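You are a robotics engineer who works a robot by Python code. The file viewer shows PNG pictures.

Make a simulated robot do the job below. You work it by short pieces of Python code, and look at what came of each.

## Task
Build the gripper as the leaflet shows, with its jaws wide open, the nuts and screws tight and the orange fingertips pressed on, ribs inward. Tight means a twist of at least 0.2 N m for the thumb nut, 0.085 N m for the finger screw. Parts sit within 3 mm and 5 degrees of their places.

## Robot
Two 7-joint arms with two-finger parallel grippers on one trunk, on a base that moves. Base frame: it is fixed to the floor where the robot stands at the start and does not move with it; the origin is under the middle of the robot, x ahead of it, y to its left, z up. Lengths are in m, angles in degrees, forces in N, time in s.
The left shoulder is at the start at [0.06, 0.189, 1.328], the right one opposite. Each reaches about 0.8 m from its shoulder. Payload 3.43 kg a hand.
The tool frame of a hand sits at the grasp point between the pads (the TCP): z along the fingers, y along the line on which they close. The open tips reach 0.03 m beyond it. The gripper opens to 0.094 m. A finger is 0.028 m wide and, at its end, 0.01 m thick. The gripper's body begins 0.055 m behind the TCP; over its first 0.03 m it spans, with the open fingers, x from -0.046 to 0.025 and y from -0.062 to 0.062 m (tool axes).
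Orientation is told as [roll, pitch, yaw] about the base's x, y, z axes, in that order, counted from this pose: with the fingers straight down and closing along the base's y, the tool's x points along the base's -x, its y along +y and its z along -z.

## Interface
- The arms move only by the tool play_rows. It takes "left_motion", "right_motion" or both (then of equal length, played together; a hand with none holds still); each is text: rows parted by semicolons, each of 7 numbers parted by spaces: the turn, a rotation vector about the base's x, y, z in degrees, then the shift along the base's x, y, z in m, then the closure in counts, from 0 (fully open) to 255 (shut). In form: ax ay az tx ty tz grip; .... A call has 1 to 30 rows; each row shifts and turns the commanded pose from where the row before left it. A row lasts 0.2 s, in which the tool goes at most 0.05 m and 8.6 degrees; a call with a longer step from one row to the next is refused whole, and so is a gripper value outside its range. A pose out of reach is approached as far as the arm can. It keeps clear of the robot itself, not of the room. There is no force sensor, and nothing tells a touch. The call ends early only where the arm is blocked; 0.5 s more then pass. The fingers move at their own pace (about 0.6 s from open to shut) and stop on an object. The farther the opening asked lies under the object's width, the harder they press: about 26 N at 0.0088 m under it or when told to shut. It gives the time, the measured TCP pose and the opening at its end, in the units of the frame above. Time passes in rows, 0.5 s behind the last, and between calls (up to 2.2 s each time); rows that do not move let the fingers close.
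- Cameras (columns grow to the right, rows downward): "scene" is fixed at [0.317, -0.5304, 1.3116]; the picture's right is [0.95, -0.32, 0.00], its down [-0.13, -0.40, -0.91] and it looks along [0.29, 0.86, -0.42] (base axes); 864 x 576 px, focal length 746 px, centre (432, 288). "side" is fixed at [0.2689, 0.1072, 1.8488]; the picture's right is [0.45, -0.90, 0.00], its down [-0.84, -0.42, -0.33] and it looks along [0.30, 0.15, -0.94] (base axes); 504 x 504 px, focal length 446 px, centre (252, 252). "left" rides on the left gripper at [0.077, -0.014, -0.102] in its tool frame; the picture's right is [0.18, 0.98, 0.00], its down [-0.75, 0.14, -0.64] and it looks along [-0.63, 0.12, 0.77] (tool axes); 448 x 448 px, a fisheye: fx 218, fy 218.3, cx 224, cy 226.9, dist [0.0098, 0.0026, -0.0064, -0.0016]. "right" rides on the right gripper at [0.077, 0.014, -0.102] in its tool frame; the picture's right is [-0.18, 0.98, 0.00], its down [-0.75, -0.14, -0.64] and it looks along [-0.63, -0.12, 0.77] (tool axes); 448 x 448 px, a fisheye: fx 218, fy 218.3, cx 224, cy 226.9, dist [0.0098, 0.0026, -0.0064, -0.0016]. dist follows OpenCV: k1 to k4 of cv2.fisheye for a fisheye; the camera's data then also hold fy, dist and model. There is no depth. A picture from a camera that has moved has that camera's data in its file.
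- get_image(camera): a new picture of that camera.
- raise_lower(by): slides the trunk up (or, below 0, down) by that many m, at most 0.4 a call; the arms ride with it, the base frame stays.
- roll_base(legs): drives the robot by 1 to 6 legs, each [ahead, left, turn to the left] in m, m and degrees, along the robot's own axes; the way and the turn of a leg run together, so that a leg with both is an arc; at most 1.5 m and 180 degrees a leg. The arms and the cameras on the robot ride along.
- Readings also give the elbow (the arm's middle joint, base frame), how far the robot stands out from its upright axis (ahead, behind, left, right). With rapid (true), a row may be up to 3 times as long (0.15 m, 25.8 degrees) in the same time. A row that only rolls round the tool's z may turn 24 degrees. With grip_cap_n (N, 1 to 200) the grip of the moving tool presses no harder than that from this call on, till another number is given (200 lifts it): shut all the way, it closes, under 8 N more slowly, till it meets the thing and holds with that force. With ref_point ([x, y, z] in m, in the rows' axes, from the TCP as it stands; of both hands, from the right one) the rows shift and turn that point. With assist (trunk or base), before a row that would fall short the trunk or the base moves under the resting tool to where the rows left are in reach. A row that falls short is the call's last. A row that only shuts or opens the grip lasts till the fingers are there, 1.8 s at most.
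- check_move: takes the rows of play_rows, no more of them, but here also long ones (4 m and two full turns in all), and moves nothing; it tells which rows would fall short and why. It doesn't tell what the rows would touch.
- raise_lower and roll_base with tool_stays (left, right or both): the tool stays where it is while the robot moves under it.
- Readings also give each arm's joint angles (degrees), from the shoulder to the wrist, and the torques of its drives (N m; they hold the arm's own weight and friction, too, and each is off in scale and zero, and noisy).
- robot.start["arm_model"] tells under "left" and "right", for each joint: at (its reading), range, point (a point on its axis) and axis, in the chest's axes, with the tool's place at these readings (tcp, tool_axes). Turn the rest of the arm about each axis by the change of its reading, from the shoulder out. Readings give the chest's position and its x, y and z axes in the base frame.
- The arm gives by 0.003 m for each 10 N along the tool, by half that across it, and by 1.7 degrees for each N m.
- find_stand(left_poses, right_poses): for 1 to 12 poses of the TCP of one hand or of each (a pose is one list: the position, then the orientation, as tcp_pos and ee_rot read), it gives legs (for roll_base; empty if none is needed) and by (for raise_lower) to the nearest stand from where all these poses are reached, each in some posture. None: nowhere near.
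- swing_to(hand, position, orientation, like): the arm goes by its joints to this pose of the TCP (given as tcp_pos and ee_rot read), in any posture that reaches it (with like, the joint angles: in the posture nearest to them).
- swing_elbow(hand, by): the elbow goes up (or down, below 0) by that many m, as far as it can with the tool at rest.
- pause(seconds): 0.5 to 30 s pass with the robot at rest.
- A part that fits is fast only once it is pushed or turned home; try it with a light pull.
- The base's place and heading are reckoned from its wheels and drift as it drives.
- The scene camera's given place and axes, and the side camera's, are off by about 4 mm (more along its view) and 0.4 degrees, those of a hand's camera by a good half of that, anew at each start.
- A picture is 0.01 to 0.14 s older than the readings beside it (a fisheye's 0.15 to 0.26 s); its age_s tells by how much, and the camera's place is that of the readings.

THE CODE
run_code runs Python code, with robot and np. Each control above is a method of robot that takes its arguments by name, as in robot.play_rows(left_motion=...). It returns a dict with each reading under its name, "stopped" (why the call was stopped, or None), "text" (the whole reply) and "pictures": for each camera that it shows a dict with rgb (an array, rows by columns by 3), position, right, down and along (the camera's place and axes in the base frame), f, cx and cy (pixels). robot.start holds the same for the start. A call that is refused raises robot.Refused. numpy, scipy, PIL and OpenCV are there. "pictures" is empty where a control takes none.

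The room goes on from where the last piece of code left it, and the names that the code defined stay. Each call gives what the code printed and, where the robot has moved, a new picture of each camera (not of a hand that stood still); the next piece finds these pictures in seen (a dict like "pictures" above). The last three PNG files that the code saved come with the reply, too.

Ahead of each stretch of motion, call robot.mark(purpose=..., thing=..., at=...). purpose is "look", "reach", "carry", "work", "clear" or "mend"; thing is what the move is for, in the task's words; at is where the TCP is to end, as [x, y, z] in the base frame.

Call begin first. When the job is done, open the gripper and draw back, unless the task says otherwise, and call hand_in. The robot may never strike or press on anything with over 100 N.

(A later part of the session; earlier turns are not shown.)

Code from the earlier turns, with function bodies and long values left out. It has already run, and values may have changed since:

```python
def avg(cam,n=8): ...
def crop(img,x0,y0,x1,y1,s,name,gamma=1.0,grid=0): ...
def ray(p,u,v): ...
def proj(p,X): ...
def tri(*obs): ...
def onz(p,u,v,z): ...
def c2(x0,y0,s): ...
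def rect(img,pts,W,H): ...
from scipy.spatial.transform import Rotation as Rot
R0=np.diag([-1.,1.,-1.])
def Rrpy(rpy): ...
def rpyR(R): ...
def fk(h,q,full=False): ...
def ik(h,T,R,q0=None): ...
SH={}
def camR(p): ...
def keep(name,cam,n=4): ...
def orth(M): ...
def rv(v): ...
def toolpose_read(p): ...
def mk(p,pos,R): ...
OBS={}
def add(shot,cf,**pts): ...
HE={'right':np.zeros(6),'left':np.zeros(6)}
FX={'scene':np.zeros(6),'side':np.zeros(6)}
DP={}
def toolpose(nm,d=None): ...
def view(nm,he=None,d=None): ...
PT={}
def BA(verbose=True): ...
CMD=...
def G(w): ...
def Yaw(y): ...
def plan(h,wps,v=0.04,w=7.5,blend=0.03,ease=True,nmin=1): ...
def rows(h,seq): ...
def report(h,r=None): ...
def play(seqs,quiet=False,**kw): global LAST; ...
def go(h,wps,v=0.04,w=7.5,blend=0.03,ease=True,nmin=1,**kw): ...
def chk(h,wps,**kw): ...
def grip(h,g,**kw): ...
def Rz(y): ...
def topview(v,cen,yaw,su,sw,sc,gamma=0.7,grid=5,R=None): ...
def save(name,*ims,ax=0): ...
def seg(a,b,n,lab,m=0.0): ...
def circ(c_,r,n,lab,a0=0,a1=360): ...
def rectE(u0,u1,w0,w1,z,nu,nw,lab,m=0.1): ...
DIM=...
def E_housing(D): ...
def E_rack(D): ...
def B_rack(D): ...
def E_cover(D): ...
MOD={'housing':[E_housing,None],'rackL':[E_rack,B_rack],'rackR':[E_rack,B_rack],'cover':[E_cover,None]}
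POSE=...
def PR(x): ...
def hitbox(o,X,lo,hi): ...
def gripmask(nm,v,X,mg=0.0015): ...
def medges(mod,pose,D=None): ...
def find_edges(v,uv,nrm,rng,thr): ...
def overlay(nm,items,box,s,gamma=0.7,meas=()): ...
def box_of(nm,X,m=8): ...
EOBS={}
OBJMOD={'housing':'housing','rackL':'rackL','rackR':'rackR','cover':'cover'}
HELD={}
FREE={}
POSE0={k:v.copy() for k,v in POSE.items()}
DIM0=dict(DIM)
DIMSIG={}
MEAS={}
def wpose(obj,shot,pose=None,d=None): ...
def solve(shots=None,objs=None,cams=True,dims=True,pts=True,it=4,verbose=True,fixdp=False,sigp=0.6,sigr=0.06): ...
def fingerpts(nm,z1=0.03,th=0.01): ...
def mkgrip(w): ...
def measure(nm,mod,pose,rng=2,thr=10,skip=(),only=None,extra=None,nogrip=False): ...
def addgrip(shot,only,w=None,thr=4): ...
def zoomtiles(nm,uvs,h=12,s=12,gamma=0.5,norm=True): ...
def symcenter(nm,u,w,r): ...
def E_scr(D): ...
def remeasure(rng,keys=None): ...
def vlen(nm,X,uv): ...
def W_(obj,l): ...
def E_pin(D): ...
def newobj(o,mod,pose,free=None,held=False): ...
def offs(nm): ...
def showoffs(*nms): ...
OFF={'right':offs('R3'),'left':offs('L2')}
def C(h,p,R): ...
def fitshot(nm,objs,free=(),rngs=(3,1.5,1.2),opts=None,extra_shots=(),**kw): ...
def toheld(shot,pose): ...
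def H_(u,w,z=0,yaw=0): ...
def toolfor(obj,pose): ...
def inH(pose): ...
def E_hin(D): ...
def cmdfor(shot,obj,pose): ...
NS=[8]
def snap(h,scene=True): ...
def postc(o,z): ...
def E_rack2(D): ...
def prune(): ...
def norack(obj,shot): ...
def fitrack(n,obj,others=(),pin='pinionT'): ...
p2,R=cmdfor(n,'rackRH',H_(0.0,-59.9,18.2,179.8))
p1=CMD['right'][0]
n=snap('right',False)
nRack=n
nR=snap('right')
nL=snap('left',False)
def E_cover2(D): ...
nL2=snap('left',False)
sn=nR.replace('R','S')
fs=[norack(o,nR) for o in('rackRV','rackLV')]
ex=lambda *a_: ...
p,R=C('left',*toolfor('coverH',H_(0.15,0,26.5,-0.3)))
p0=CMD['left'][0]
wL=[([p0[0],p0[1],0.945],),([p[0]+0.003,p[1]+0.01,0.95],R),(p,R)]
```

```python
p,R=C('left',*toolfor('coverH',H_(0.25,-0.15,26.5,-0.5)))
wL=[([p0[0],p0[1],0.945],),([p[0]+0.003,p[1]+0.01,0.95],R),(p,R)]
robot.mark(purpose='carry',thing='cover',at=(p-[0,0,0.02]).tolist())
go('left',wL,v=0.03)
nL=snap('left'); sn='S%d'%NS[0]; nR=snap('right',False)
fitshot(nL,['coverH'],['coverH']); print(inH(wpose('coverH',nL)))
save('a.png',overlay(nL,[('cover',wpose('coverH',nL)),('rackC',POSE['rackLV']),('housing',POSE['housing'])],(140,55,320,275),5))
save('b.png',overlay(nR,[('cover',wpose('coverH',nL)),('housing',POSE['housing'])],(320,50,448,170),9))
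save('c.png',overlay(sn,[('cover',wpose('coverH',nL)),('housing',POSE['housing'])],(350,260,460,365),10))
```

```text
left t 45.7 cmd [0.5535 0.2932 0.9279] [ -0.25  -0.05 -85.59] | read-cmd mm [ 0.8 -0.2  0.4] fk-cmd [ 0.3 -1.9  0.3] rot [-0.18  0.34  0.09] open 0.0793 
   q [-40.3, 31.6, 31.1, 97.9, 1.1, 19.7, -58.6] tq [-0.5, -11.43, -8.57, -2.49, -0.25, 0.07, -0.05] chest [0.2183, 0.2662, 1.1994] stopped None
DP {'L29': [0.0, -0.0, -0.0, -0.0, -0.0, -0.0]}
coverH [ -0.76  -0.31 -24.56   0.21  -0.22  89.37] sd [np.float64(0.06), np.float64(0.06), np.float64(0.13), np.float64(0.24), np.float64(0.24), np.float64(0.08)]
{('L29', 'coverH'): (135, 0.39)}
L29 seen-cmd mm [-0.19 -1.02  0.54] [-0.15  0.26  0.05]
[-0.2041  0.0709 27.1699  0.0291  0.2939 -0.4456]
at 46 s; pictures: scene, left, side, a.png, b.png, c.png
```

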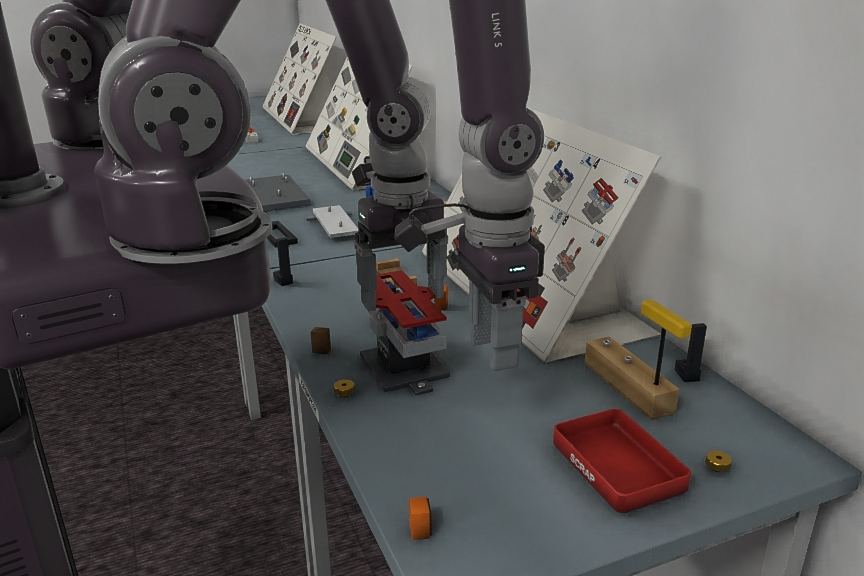

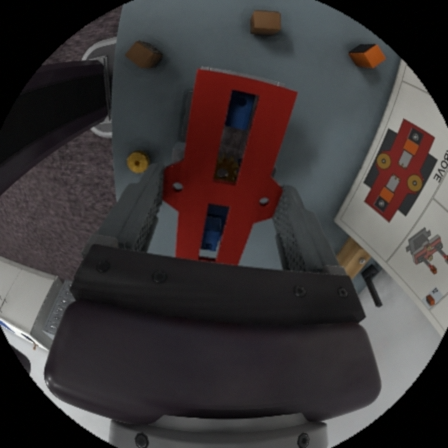

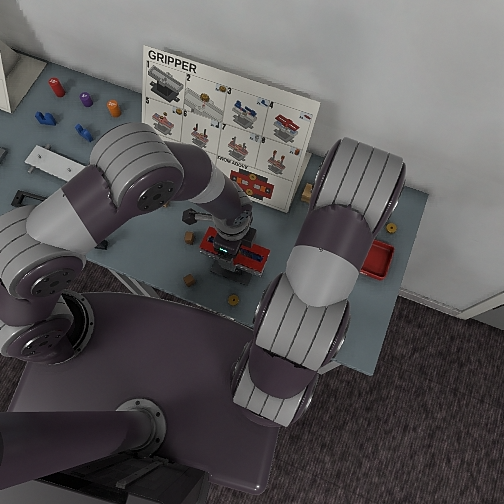

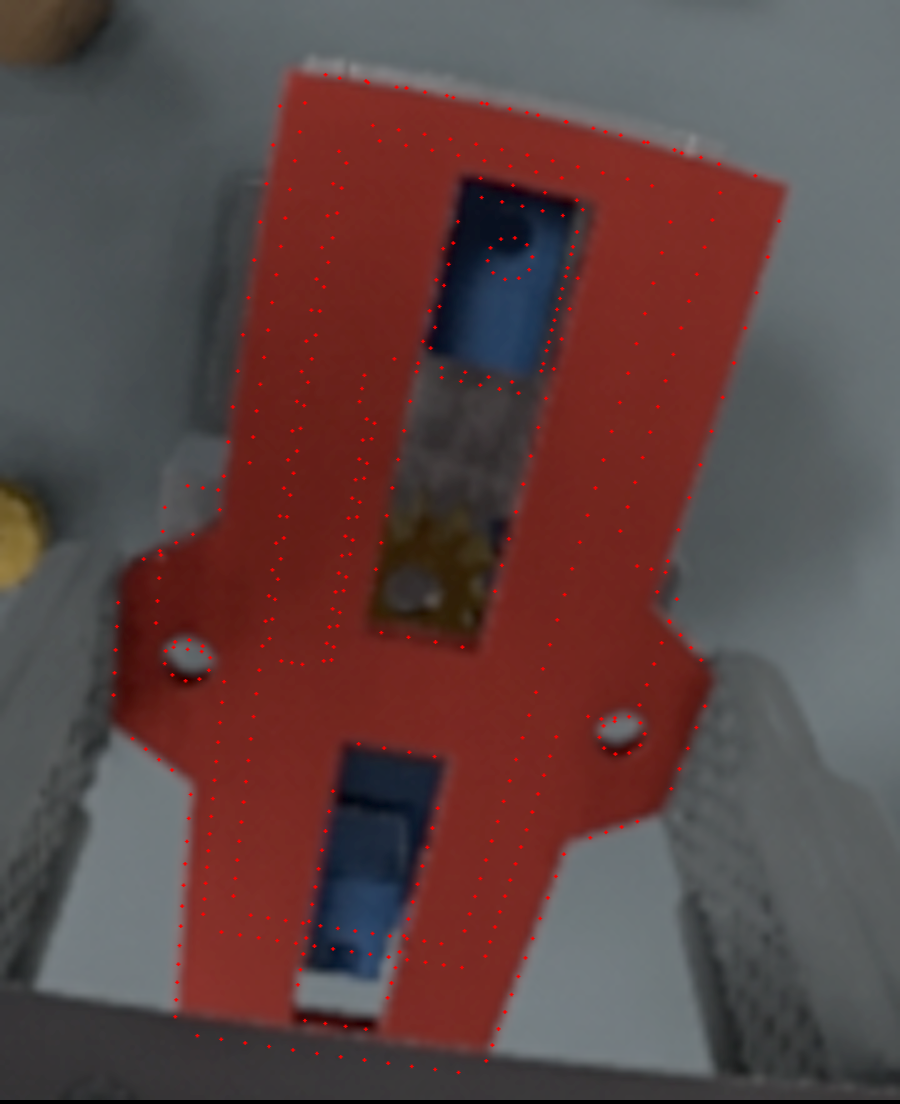

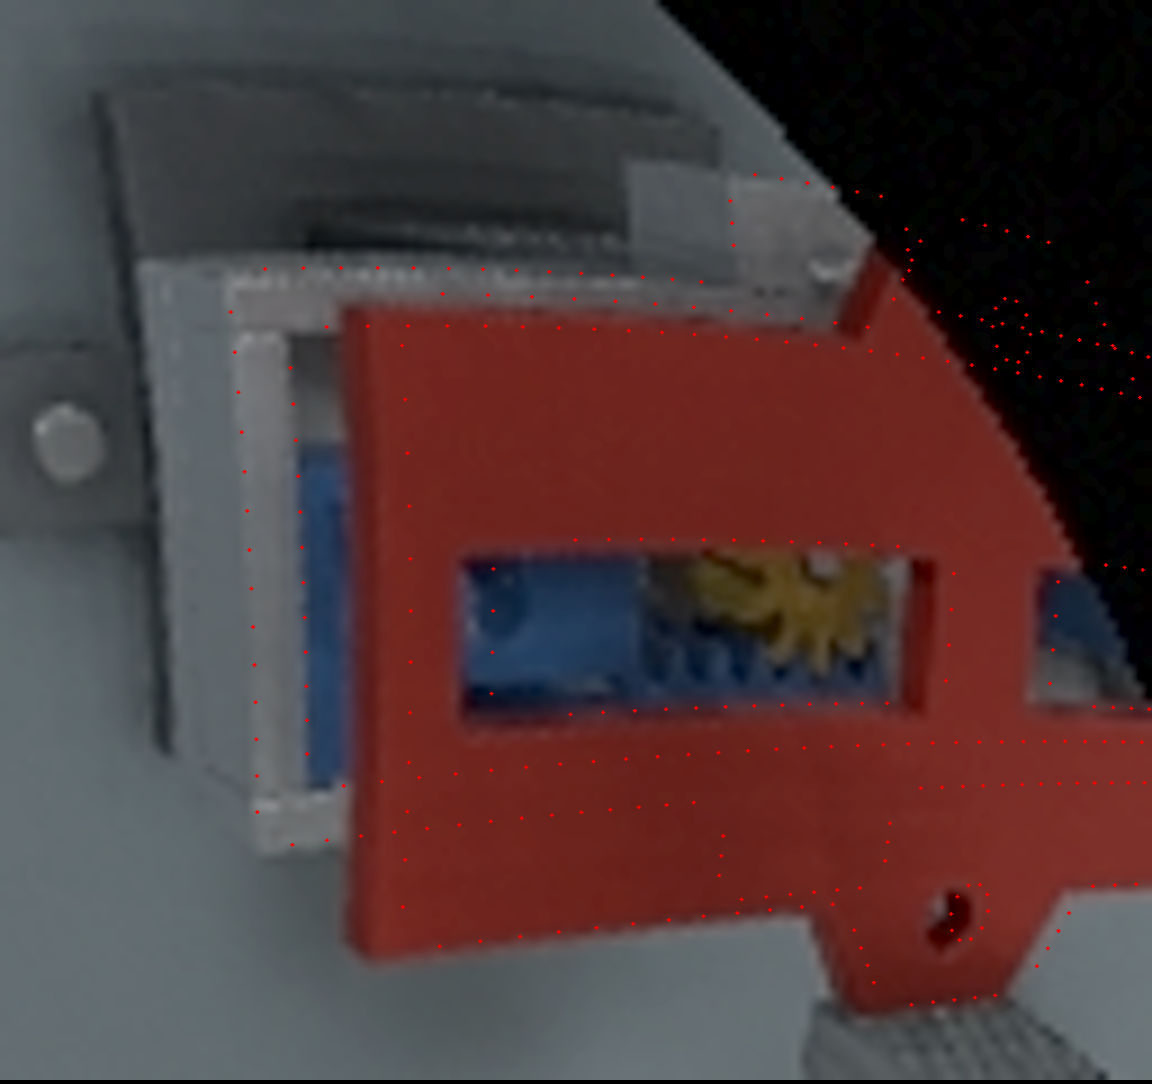

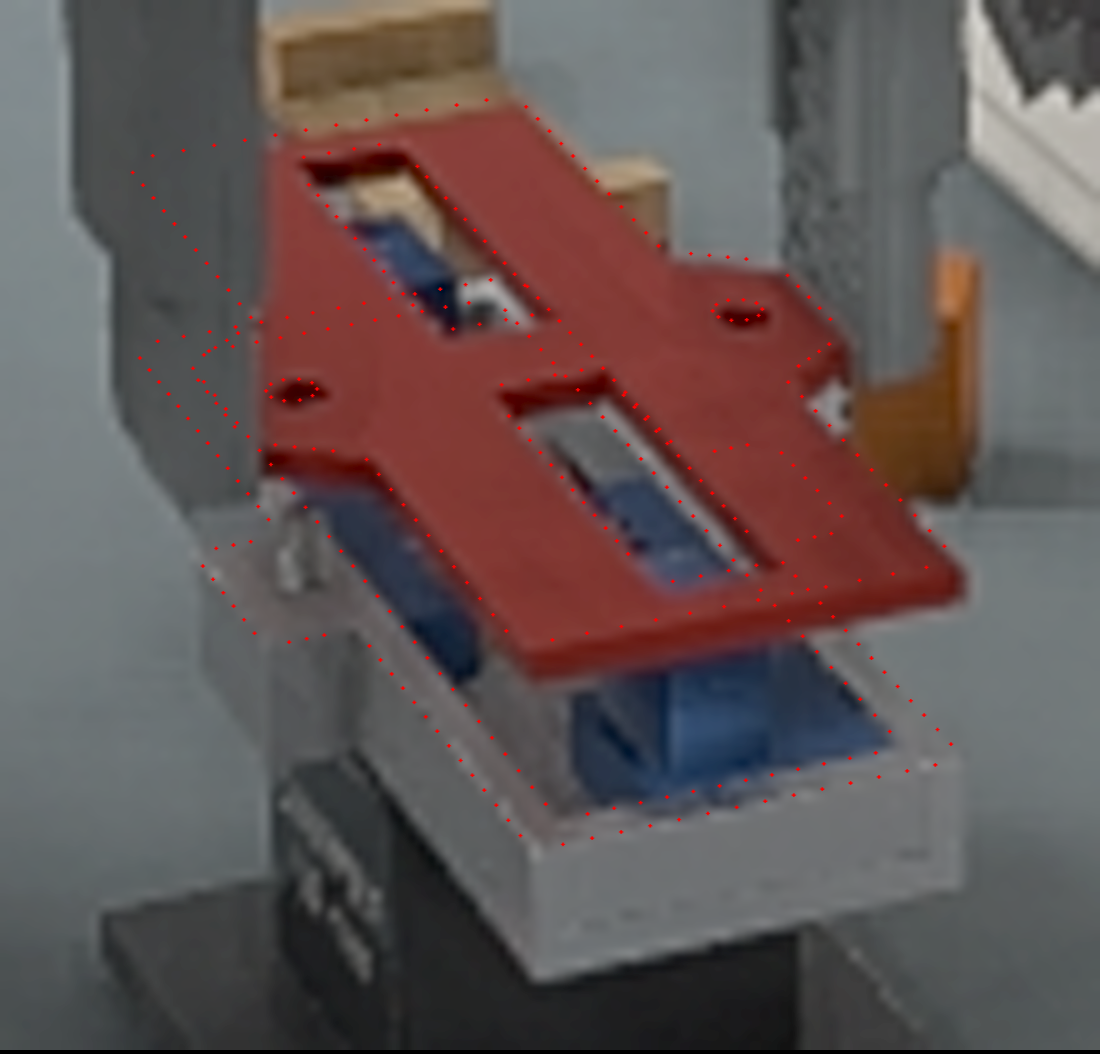

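```python
import inspect
def wpose(obj,shot,pose=None,d=None):
    pose=POSE[obj] if pose is None else pose
    if obj not in HELD: return pose
    t,R=toolpose(SH[shot].get('with',shot),d); R=R@R0
    return np.r_[t*1e3+R@pose[:3],Rot.from_matrix(R@PR(pose)).as_euler('xyz',degrees=True)]
def solve(shots=None,objs=None,cams=True,dims=True,pts=True,it=4,verbose=True,fixdp=False,sigp=0.8,sigr=0.07):
    store={'HE':HE,'FX':FX,'DP':DP,'POSE':POSE}
    ek=[k for k in EOBS if (shots is None or k[0] in shots) and k in MEAS and len(MEAS[k]['idx'])]
    pk=[k for k in OBS if (shots is None or k[0] in shots)] if pts else []
    ss=sorted({k[0] for k in ek}|{k[0] for k in pk}); par=[]
    for s in ss:
        if SH[s]['cam'] in HE:
            DP.setdefault(s,np.zeros(6))
            if not fixdp: par+=[('DP',s,i) for i in range(6)]
    if cams: par+=[('HE',h,i) for h in HE for i in range(6)]+[('FX',h,i) for h in FX for i in range(6)]
    for o in sorted({k[1] for k in ek}):
        if objs is None or o in objs: par+=[('POSE',o,i) for i in range(6) if FREE.get(o,[9,9,9,0,0,9])[i]>0]
    if dims: par+=[('DIM',k,0) for k in (DIM if dims is True else dims)]
    if cams: par+=[('PT',k,i) for k in sorted({k[1] for k in pk}) for i in range(3)]
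    ix={p:i for i,p in enumerate(par)}
    def bump(p,d):
        if p[0]=='DIM': DIM[p[1]]+=d
        elif p[0]=='PT': PT[p[1]][p[2]]+=d*1e-3
        else: store[p[0]][p[1]][p[2]]+=d
    dimuse={}
    for m in {OBJMOD[k[1]] for k in ek}:
        b0=medges(m,np.zeros(6))[1]; dimuse[m]=[k for k in DIM if ('DIM',k,0) in ix and np.abs(medges(m,np.zeros(6),{**DIM,k:DIM[k]+1})[1]-b0).max()>0]
    blocks=[]
    def camp(s):
        h=SH[s]['cam']; L=[('HE',h,i) for i in range(6)]+[('DP',s,i) for i in range(6)] if h in HE else [('FX',h,i) for i in range(6)]
        return L+([('DP',SH[s]['with'],i) for i in range(6)] if 'with' in SH[s] else [])
    for s,o in ek:
        m=MEAS[(s,o)]
        def f(s=s,o=o,m=m): return ((proj(view(s),medges(OBJMOD[o],wpose(o,s))[1][m['idx']])-m['uv'])*m['n']).sum(1)
        blocks.append(((s,o),f,camp(s)+[('POSE',o,i) for i in range(6)]+[('DIM',k,0) for k in dimuse[OBJMOD[o]]],0.45,0.3))
    for s,k in pk: blocks.append(((s,k,'pt'),lambda s=s,k=k:proj(view(s),PT[k])-OBS[(s,k)],camp(s)+[('PT',k,i) for i in range(3)],0.35,0.7))
    for _ in range(it):
        H=np.zeros((len(par),len(par))); b_=np.zeros(len(par)); info={}
        for nm,f,ps,sig,cs in blocks:
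            r0=f(); ps=[p for p in ps if p in ix]; info[nm]=r0
            if not ps: continue
            J=np.zeros((len(r0),len(ps)))
            for j,p in enumerate(ps): bump(p,1e-3); J[:,j]=(f()-r0)/1e-3; bump(p,-1e-3)
            w=1/sig**2/(1+(r0/max(cs,1.2*np.median(np.abs(r0))))**2); I=[ix[p] for p in ps]
            H[np.ix_(I,I)]+=J.T@(J*w[:,None]); b_[I]+=J.T@(w*r0)
        for p,i in ix.items():
            if p[0]=='HE': x,sg=HE[p[1]][p[2]],(1.8 if p[2]<3 else .2)
            elif p[0]=='FX': x,sg=FX[p[1]][p[2]],(8 if p[2]<3 else .5)
            elif p[0]=='DP': x,sg=DP[p[1]][p[2]],SH[p[1]].get('sig',1)*(sigp if p[2]<3 else sigr)
            elif p[0]=='POSE': x,sg=POSE[p[1]][p[2]]-POSE0[p[1]][p[2]],FREE.get(p[1],[9,9,9,0,0,9])[p[2]]
            elif p[0]=='DIM': x,sg=DIM[p[1]]-DIM0[p[1]],DIMSIG.get(p[1],1.5)
            else: x,sg=0,50
            H[i,i]+=1/sg**2; b_[i]+=x/sg**2
        dx=-np.linalg.solve(H,b_)
        for p,d in zip(par,dx): bump(p,d)
    if verbose:
        sd=np.sqrt(np.diag(np.linalg.inv(H)))
        if cams: print('HE',{k:v.round(2) for k,v in HE.items()},'sd',np.array([sd[ix[('HE',h,i)]] for h in HE for i in range(6)]).round(2),'\nFX',{k:v.round(2) for k,v in FX.items()})
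        if not fixdp and len(ss)<8: print('DP',{s:DP[s].round(2).tolist() for s in ss if s in DP})
        for o in sorted({k[1] for k in ek}):
            if (objs is None or o in objs) and (len(ss)<8 or verbose==2): print(o,POSE[o].round(2),'sd',np.array([sd[ix[('POSE',o,i)]] for i in range(6) if ('POSE',o,i) in ix]).round(2))
        if dims: print({k:round(float(DIM[k]),2) for k in DIM if any(k in u for u in dimuse.values())})
        if len(ss)<8: print({k:(len(v),round(float(np.median(np.abs(v))*1.48),2)) for k,v in info.items() if len(k)==2})
def occl(obj,shot,boxes):
    def f(v,X,uv,lab):
        pose=wpose(obj,shot); R=PR(pose); o=R.T@(v['position']*1e3-pose[:3]); Xl=(X*1e3-pose[:3])@R; m=np.zeros(len(X),bool)
        for lo,hi in boxes: m|=hitbox(o,Xl,lo,hi)
        return ~m
    return f
def covboxes(m=0.8): return [([-28-m,-76-m,-4.5],[-7.6+m,76+m,.5]),([7.6-m,-76-m,-4.5],[28+m,76+m,.5]),([-28,-76-m,-4.5],[28,-67.5+m,.5]),([-28,67.5-m,-4.5],[28,76+m,.5]),([-41,-9-m,-4.5],[41,9+m,.5]),([-41,-20,-4.5],[-27,20,.5]),([27,-20,-4.5],[41,20,.5])]
def nogr(shot): return lambda v,X,uv,lab:~gripmask(shot,v,X)
def both(*fs): return lambda *a_:np.all([f(*a_) for f in fs],0)
def fitmany(spec,free,rngs=(3,1.5,1.2),dims=False):
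    for k,o in spec.items(): EOBS[k]=o
    for rg in rngs: remeasure(rg,list(spec)); solve(shots=sorted({k[0] for k in spec}),objs=list(free),cams=False,dims=dims,pts=False,verbose=rg==rngs[-1],it=3)
def fitcover(nL,nR,sn,rngs=(3,2,1.5,1.2)):
    SH[nR]['with']=nL; SH[nL]['sig']=2; oc=occl('coverH',nL,covboxes())
    fitmany({(nL,'coverH'):{},(nL,'rackLV'):dict(thr=5,only=('post','hole'),extra=oc),(nL,'housing'):dict(thr=5,extra=oc),
      (nR,'coverH'):dict(extra=nogr(nL)),(nR,'housing'):dict(extra=both(oc,nogr(nL))),(sn,'coverH'):dict(extra=nogr(nL))},['coverH'],rngs)
    print('cover in housing',inH(wpose('coverH',nL))); showoffs(nL)
    save('a.png',overlay(nL,[('cover',wpose('coverH',nL)),('rackC',POSE['rackLV']),('housing',POSE['housing'])],(140,55,320,275),5,meas=[MEAS[(nL,'rackLV')],MEAS[(nL,'housing')]]))
    save('b.png',overlay(nR,[('cover',wpose('coverH',nL)),('housing',POSE['housing'])],(320,50,448,170),9))
    save('c.png',overlay(sn,[('cover',wpose('coverH',nL)),('housing',POSE['housing'])],(350,260,460,365),10))
DP[nL]=np.array([0.2,-2.5,0,0,0,0.])
fitcover(nL,nR,sn)
```

```text
DP {'L29': [0.66, -2.51, -0.16, 0.03, 0.04, -0.02], 'R30': [-0.49, 0.27, 0.06, -0.02, -0.01, 0.0]}
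coverH [ -0.75  -0.32 -24.42   0.16   0.14  89.36] sd [0.06 0.05 0.13 0.13 0.18 0.07]
{('L29', 'coverH'): (136, 0.38), ('L29', 'rackLV'): (18, 0.49), ('L29', 'housing'): (20, 0.41), ('R30', 'coverH'): (87, 0.32), ('R30', 'housing'): (44, 0.28), ('S29', 'coverH'): (144, 0.26)}
cover in housing [ 0.2389 -2.4751 27.1484  0.0029  0.6976 -0.4679]
L29 seen-cmd mm [ 0.47 -3.53  0.38] [-0.12  0.3   0.03]
at 46 s; pictures: a.png, b.png, c.png
```

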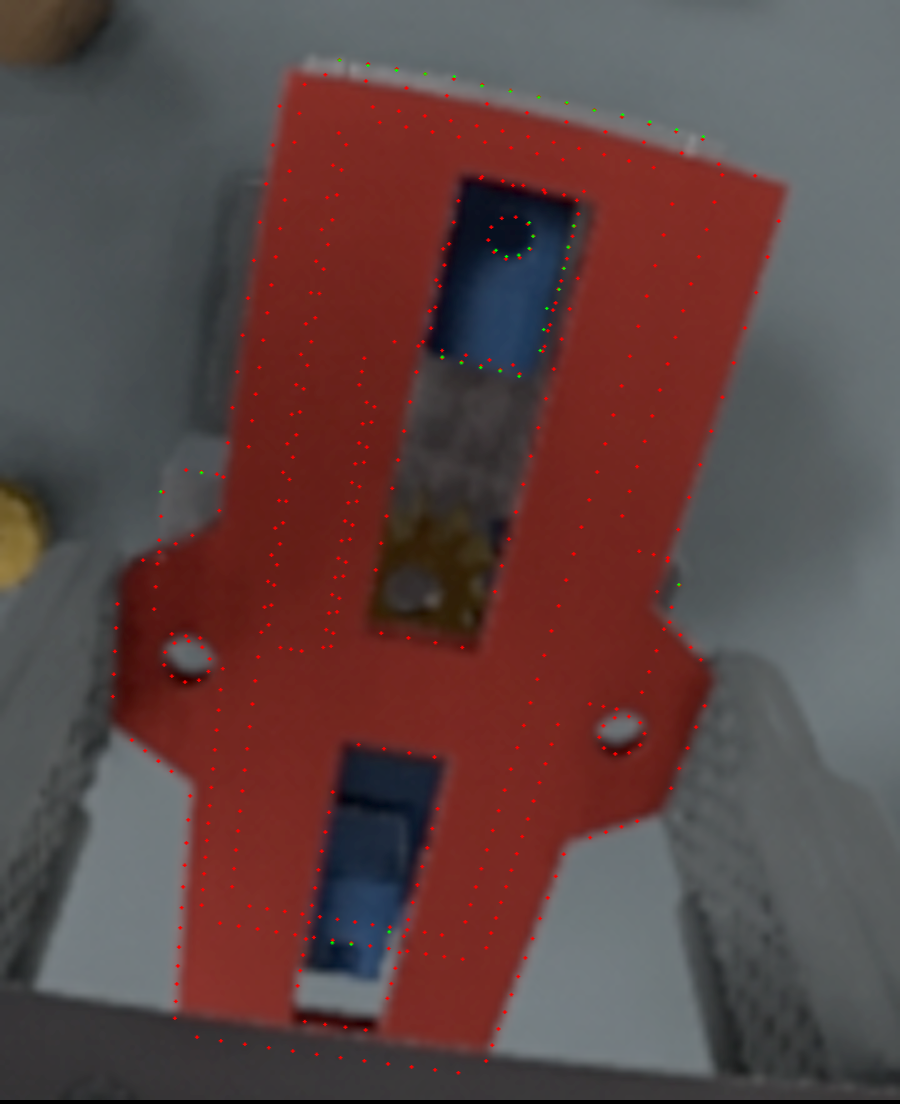

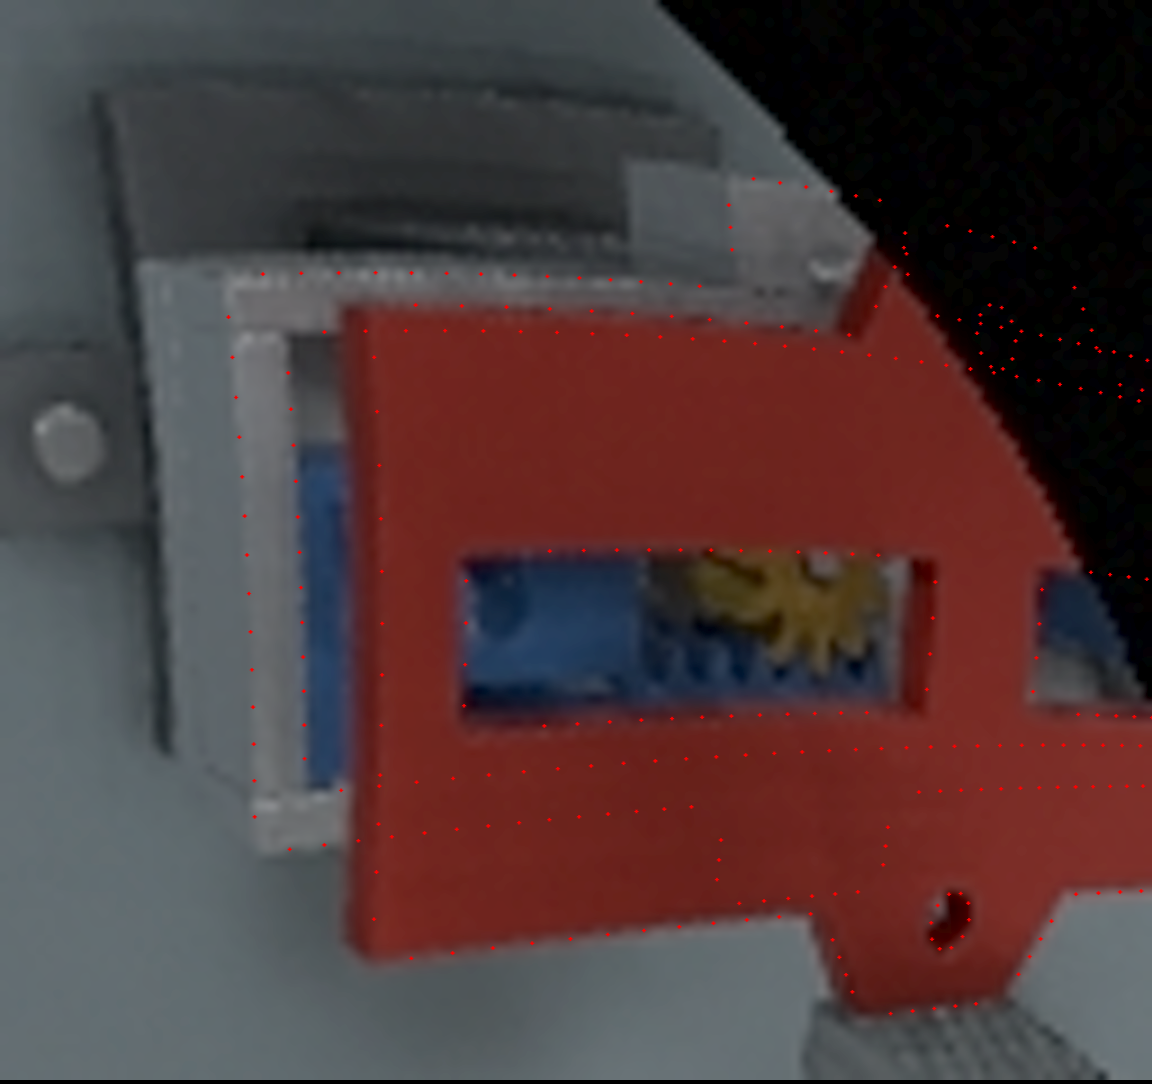

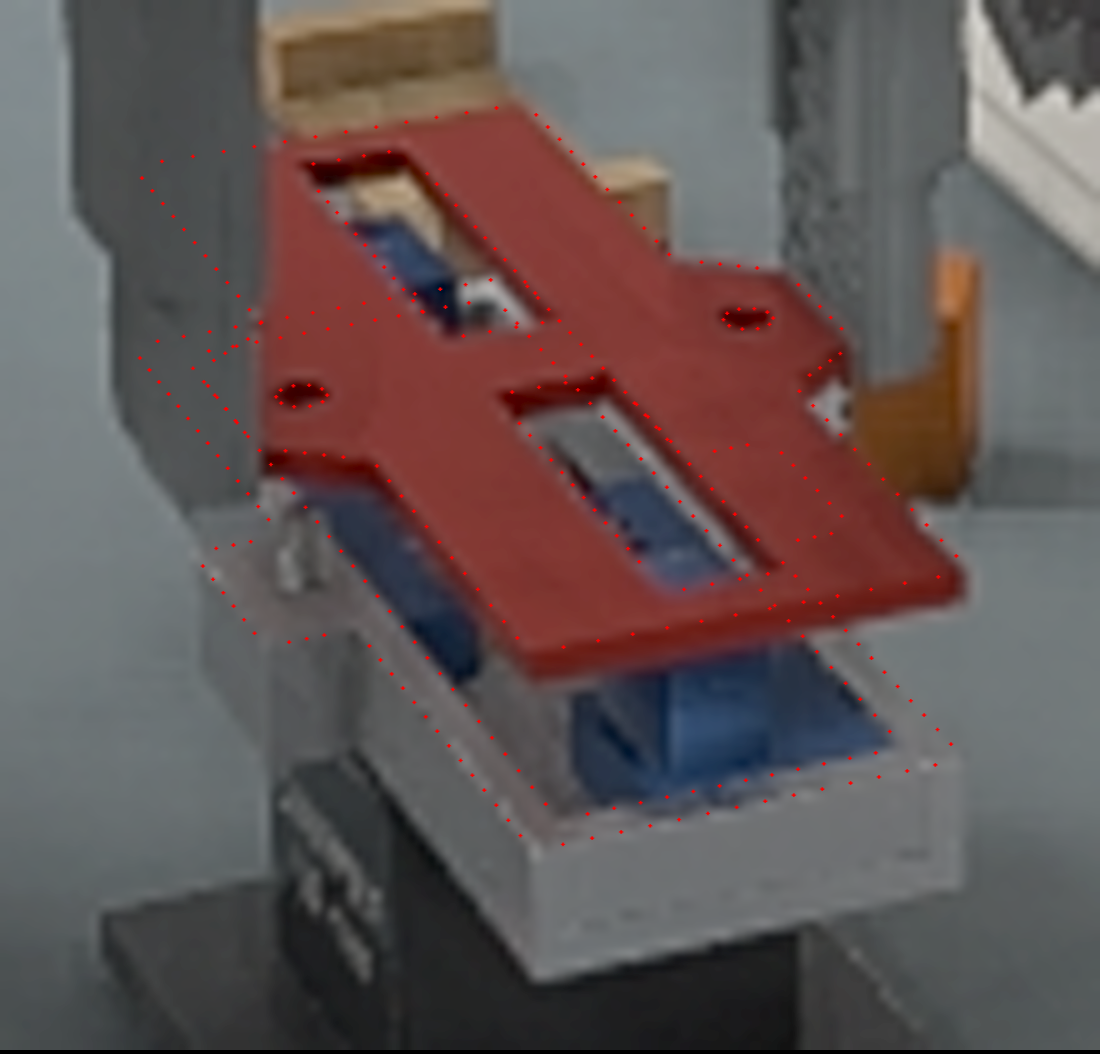

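```python
p1,R=cmdfor(nL,'coverH',H_(0.25,-0.3,24.5,-0.45)); p2,_=cmdfor(nL,'coverH',H_(0.25,-0.3,17.5,-0.45))
s=plan('left',[(p1,R)],v=0.002,ease=False)+[(p1+(p2-p1)*k,R,255) for k in(0.15,0.4,0.7,1.0)]
play({'left':s})
nL0=nL; nL=snap('left'); sn='S%d'%NS[0]; nR=snap('right',False)
def guess(nm,prev):
    """start from the offset seen in the previous shot"""
    h=SH[nm]['cam']; toolpose(nm); o,Rr=offs(prev); DP[nm]=np.r_[(SH[nm]['cmd'][h][0]+o-SH[nm]['tp'][0])*1e3,0,0,0]
guess(nL,nL0)
fitcover(nL,nR,sn)
```

```text
left t 47.4 cmd [0.5531 0.2954 0.9183] [  0.45  -0.06 -85.57] | read-cmd mm [-0.5 -1.  -0.1] fk-cmd [ 0.3 -1.9  0.4] rot [0.05 0.15 0.07] open 0.0793 
   q [-40.4, 32.5, 32.0, 97.7, -0.9, 17.5, -56.6] tq [-0.51, -10.91, -8.62, -2.54, -0.14, 0.1, -0.12] chest [0.2182, 0.2662, 1.1994] stopped None
DP {'L31': [-0.21, -0.93, -0.68, 0.0, 0.04, 0.08], 'R32': [-0.19, 0.11, -0.0, -0.01, 0.0, -0.01]}
coverH [ -0.71  -0.25 -24.32   0.23   0.42  89.38] sd [0.06 0.05 0.13 0.14 0.17 0.06]
{('L31', 'coverH'): (138, 0.3), ('L31', 'rackLV'): (34, 0.64), ('R32', 'coverH'): (95, 0.26), ('R32', 'housing'): (29, 0.39), ('S31', 'coverH'): (147, 0.25)}
cover in housing [-0.2011  1.0314 16.9185  0.3427  0.1062 -0.3664]
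L31 seen-cmd mm [-0.22 -2.32 -0.31] [0.15 0.14 0.1 ]
at 47 s; pictures: scene, left, side, a.png, b.png, c.png
```

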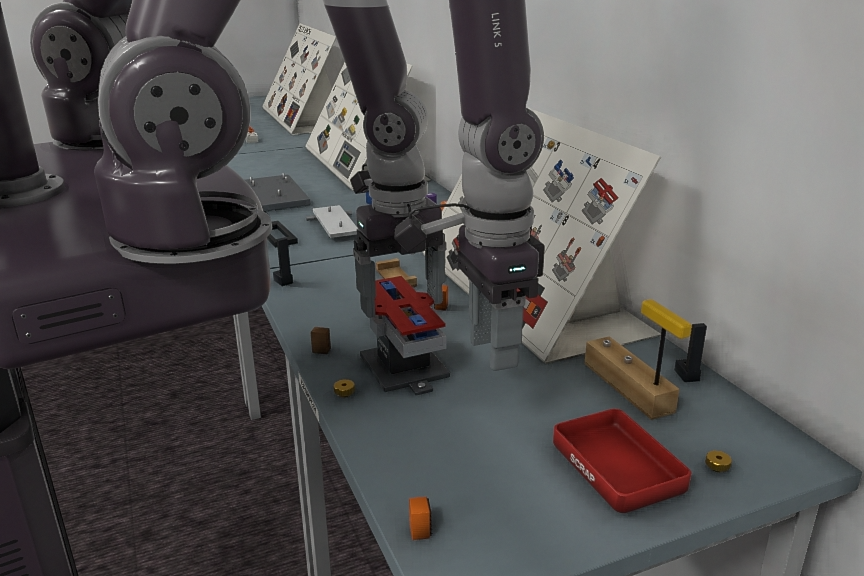

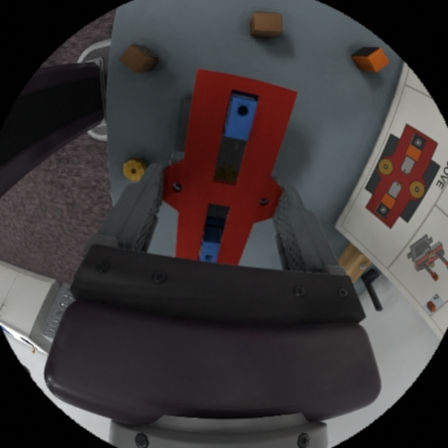

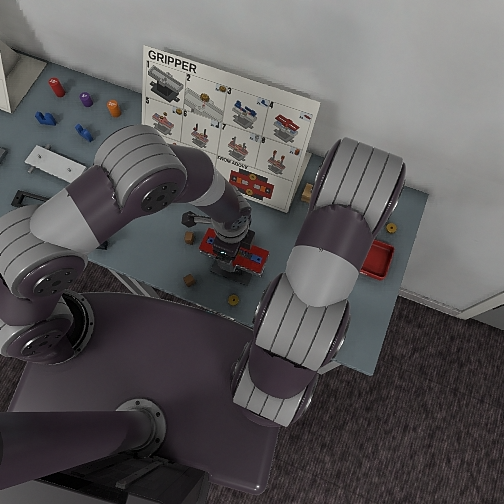

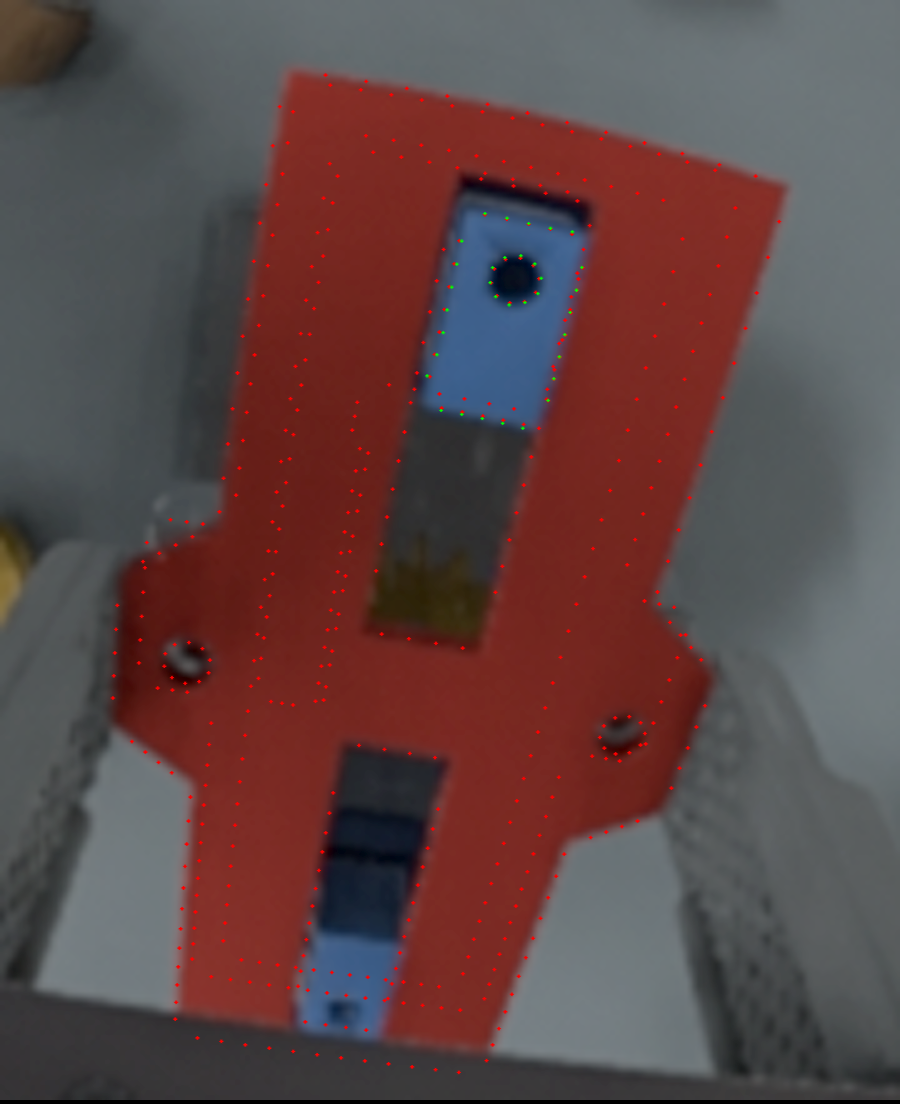

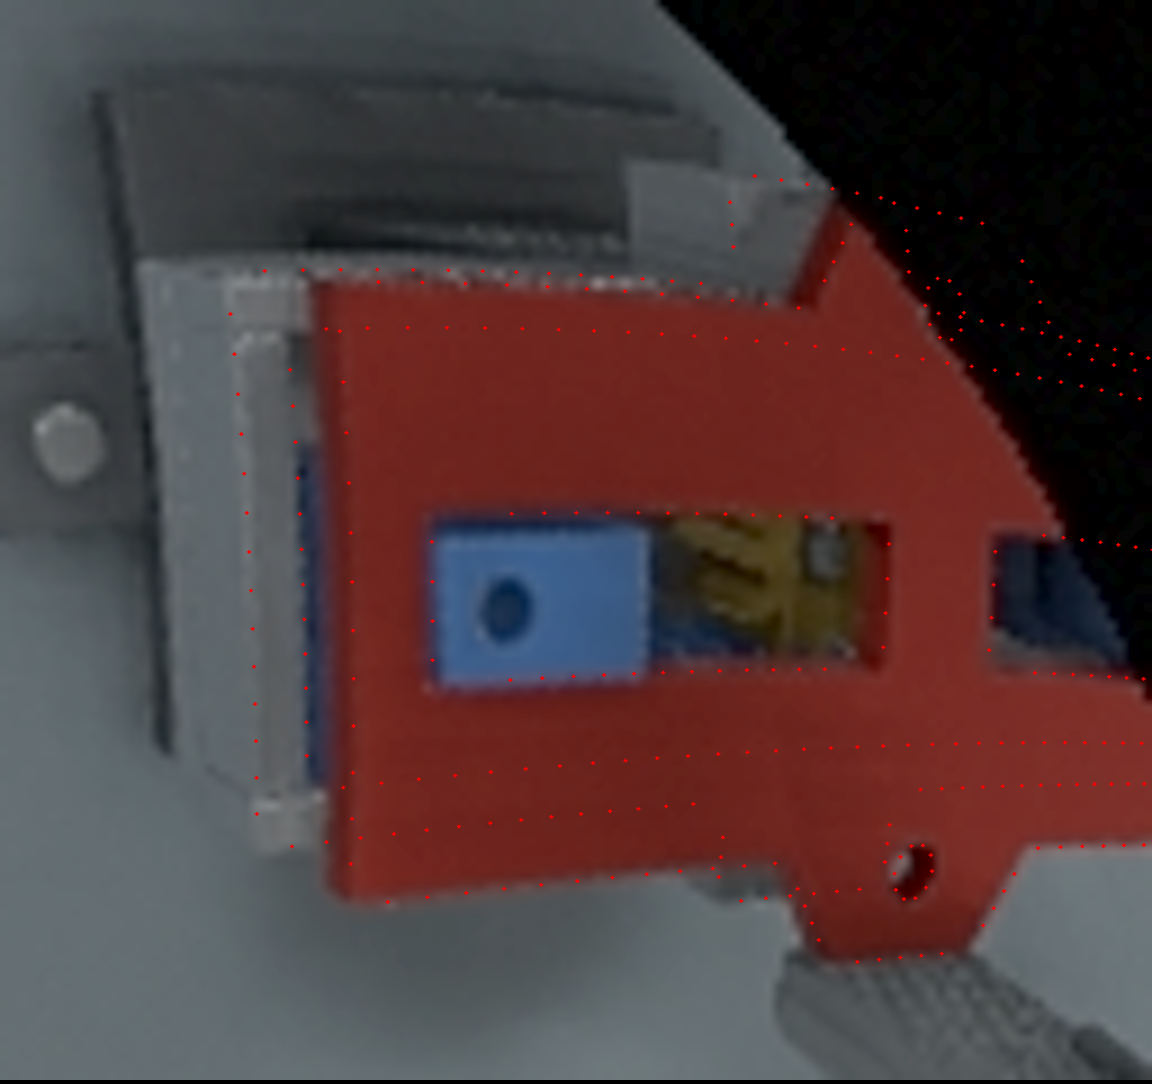

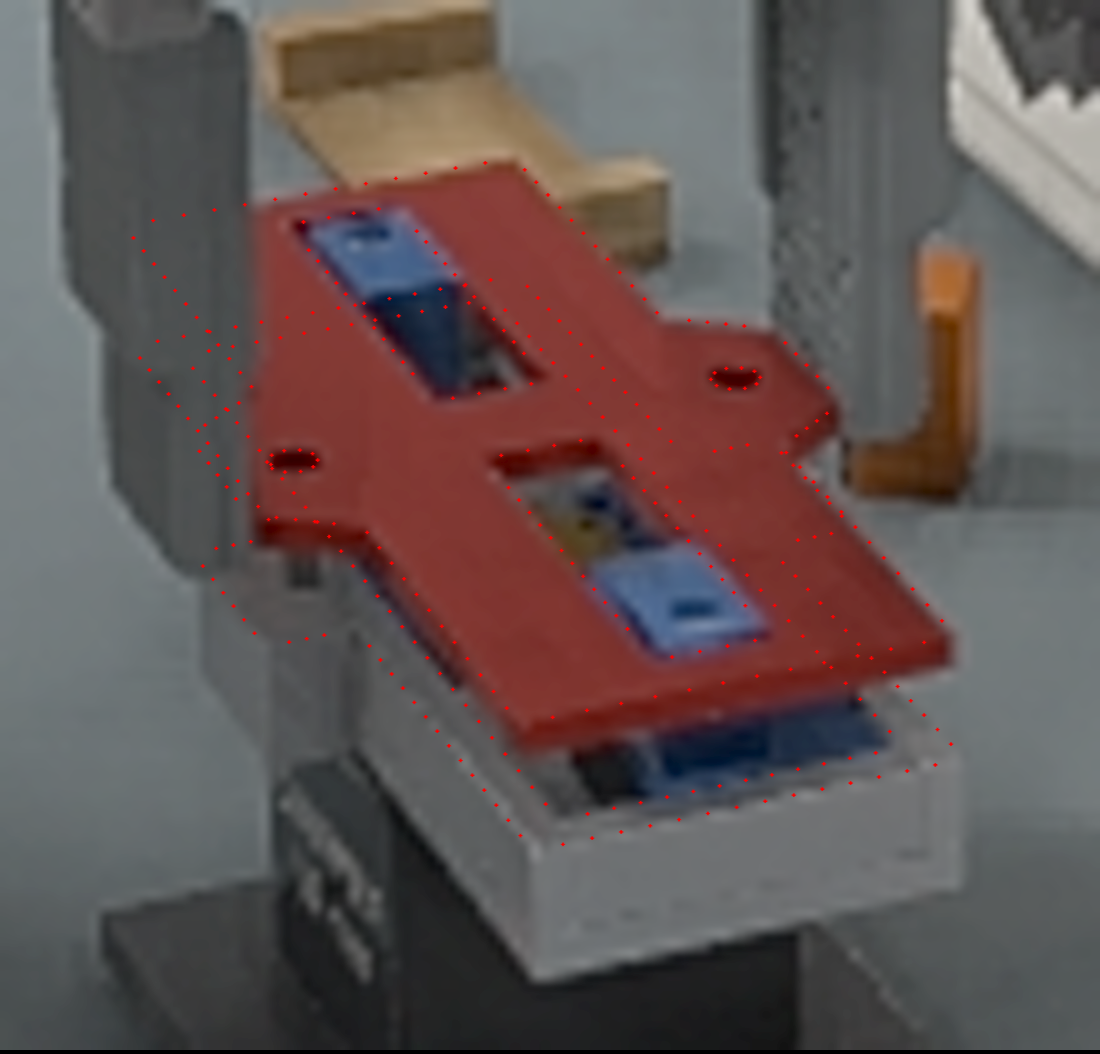

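```python
p1,R=cmdfor(nL,'coverH',H_(0.1,0.2,15.6,-0.37)); R=CMD['left'][1]
p0=CMD['left'][0]; print((p1-p0)*1e3)
play({'left':[(p0+(p1-p0)*k,R,255) for k in(0.5,1.0)]})
nL0=nL; nL=snap('left'); sn='S%d'%NS[0]; nR=snap('right',False)
guess(nL,nL0); fitcover(nL,nR,sn)
```

```text
[ 0.3073 -0.6647 -1.3142]
left t 47.9 cmd [0.5534 0.2947 0.917 ] [  0.45  -0.06 -85.57] | read-cmd mm [ 0.9 -0.7  0.3] fk-cmd [ 0.1 -2.   0.2] rot [0.05 0.15 0.07] open 0.0793 
   q [-40.5, 32.8, 32.0, 97.5, -0.9, 17.4, -56.5] tq [-0.48, -11.29, -8.21, -2.37, -0.22, -0.06, -0.07] chest [0.2182, 0.2662, 1.1994] stopped None
DP {'L33': [0.36, -0.4, -0.84, 0.02, 0.04, -0.08], 'R34': [-0.38, 0.1, -0.82, -0.02, 0.0, 0.0]}
coverH [ -0.76  -0.31 -24.38   0.09   0.11  89.37] sd [0.06 0.05 0.13 0.14 0.17 0.07]
{('L33', 'coverH'): (138, 0.34), ('L33', 'rackLV'): (33, 0.52), ('R34', 'coverH'): (94, 0.23), ('R34', 'housing'): (36, 0.63), ('S33', 'coverH'): (145, 0.26)}
cover in housing [ 0.2131  0.9785 15.6536  0.1684 -0.2051 -0.523 ]
L33 seen-cmd mm [-0.05 -1.72 -0.2 ] [ 0.13  0.14 -0.05]
at 48 s; pictures: scene, side, a.png, b.png, c.png
```

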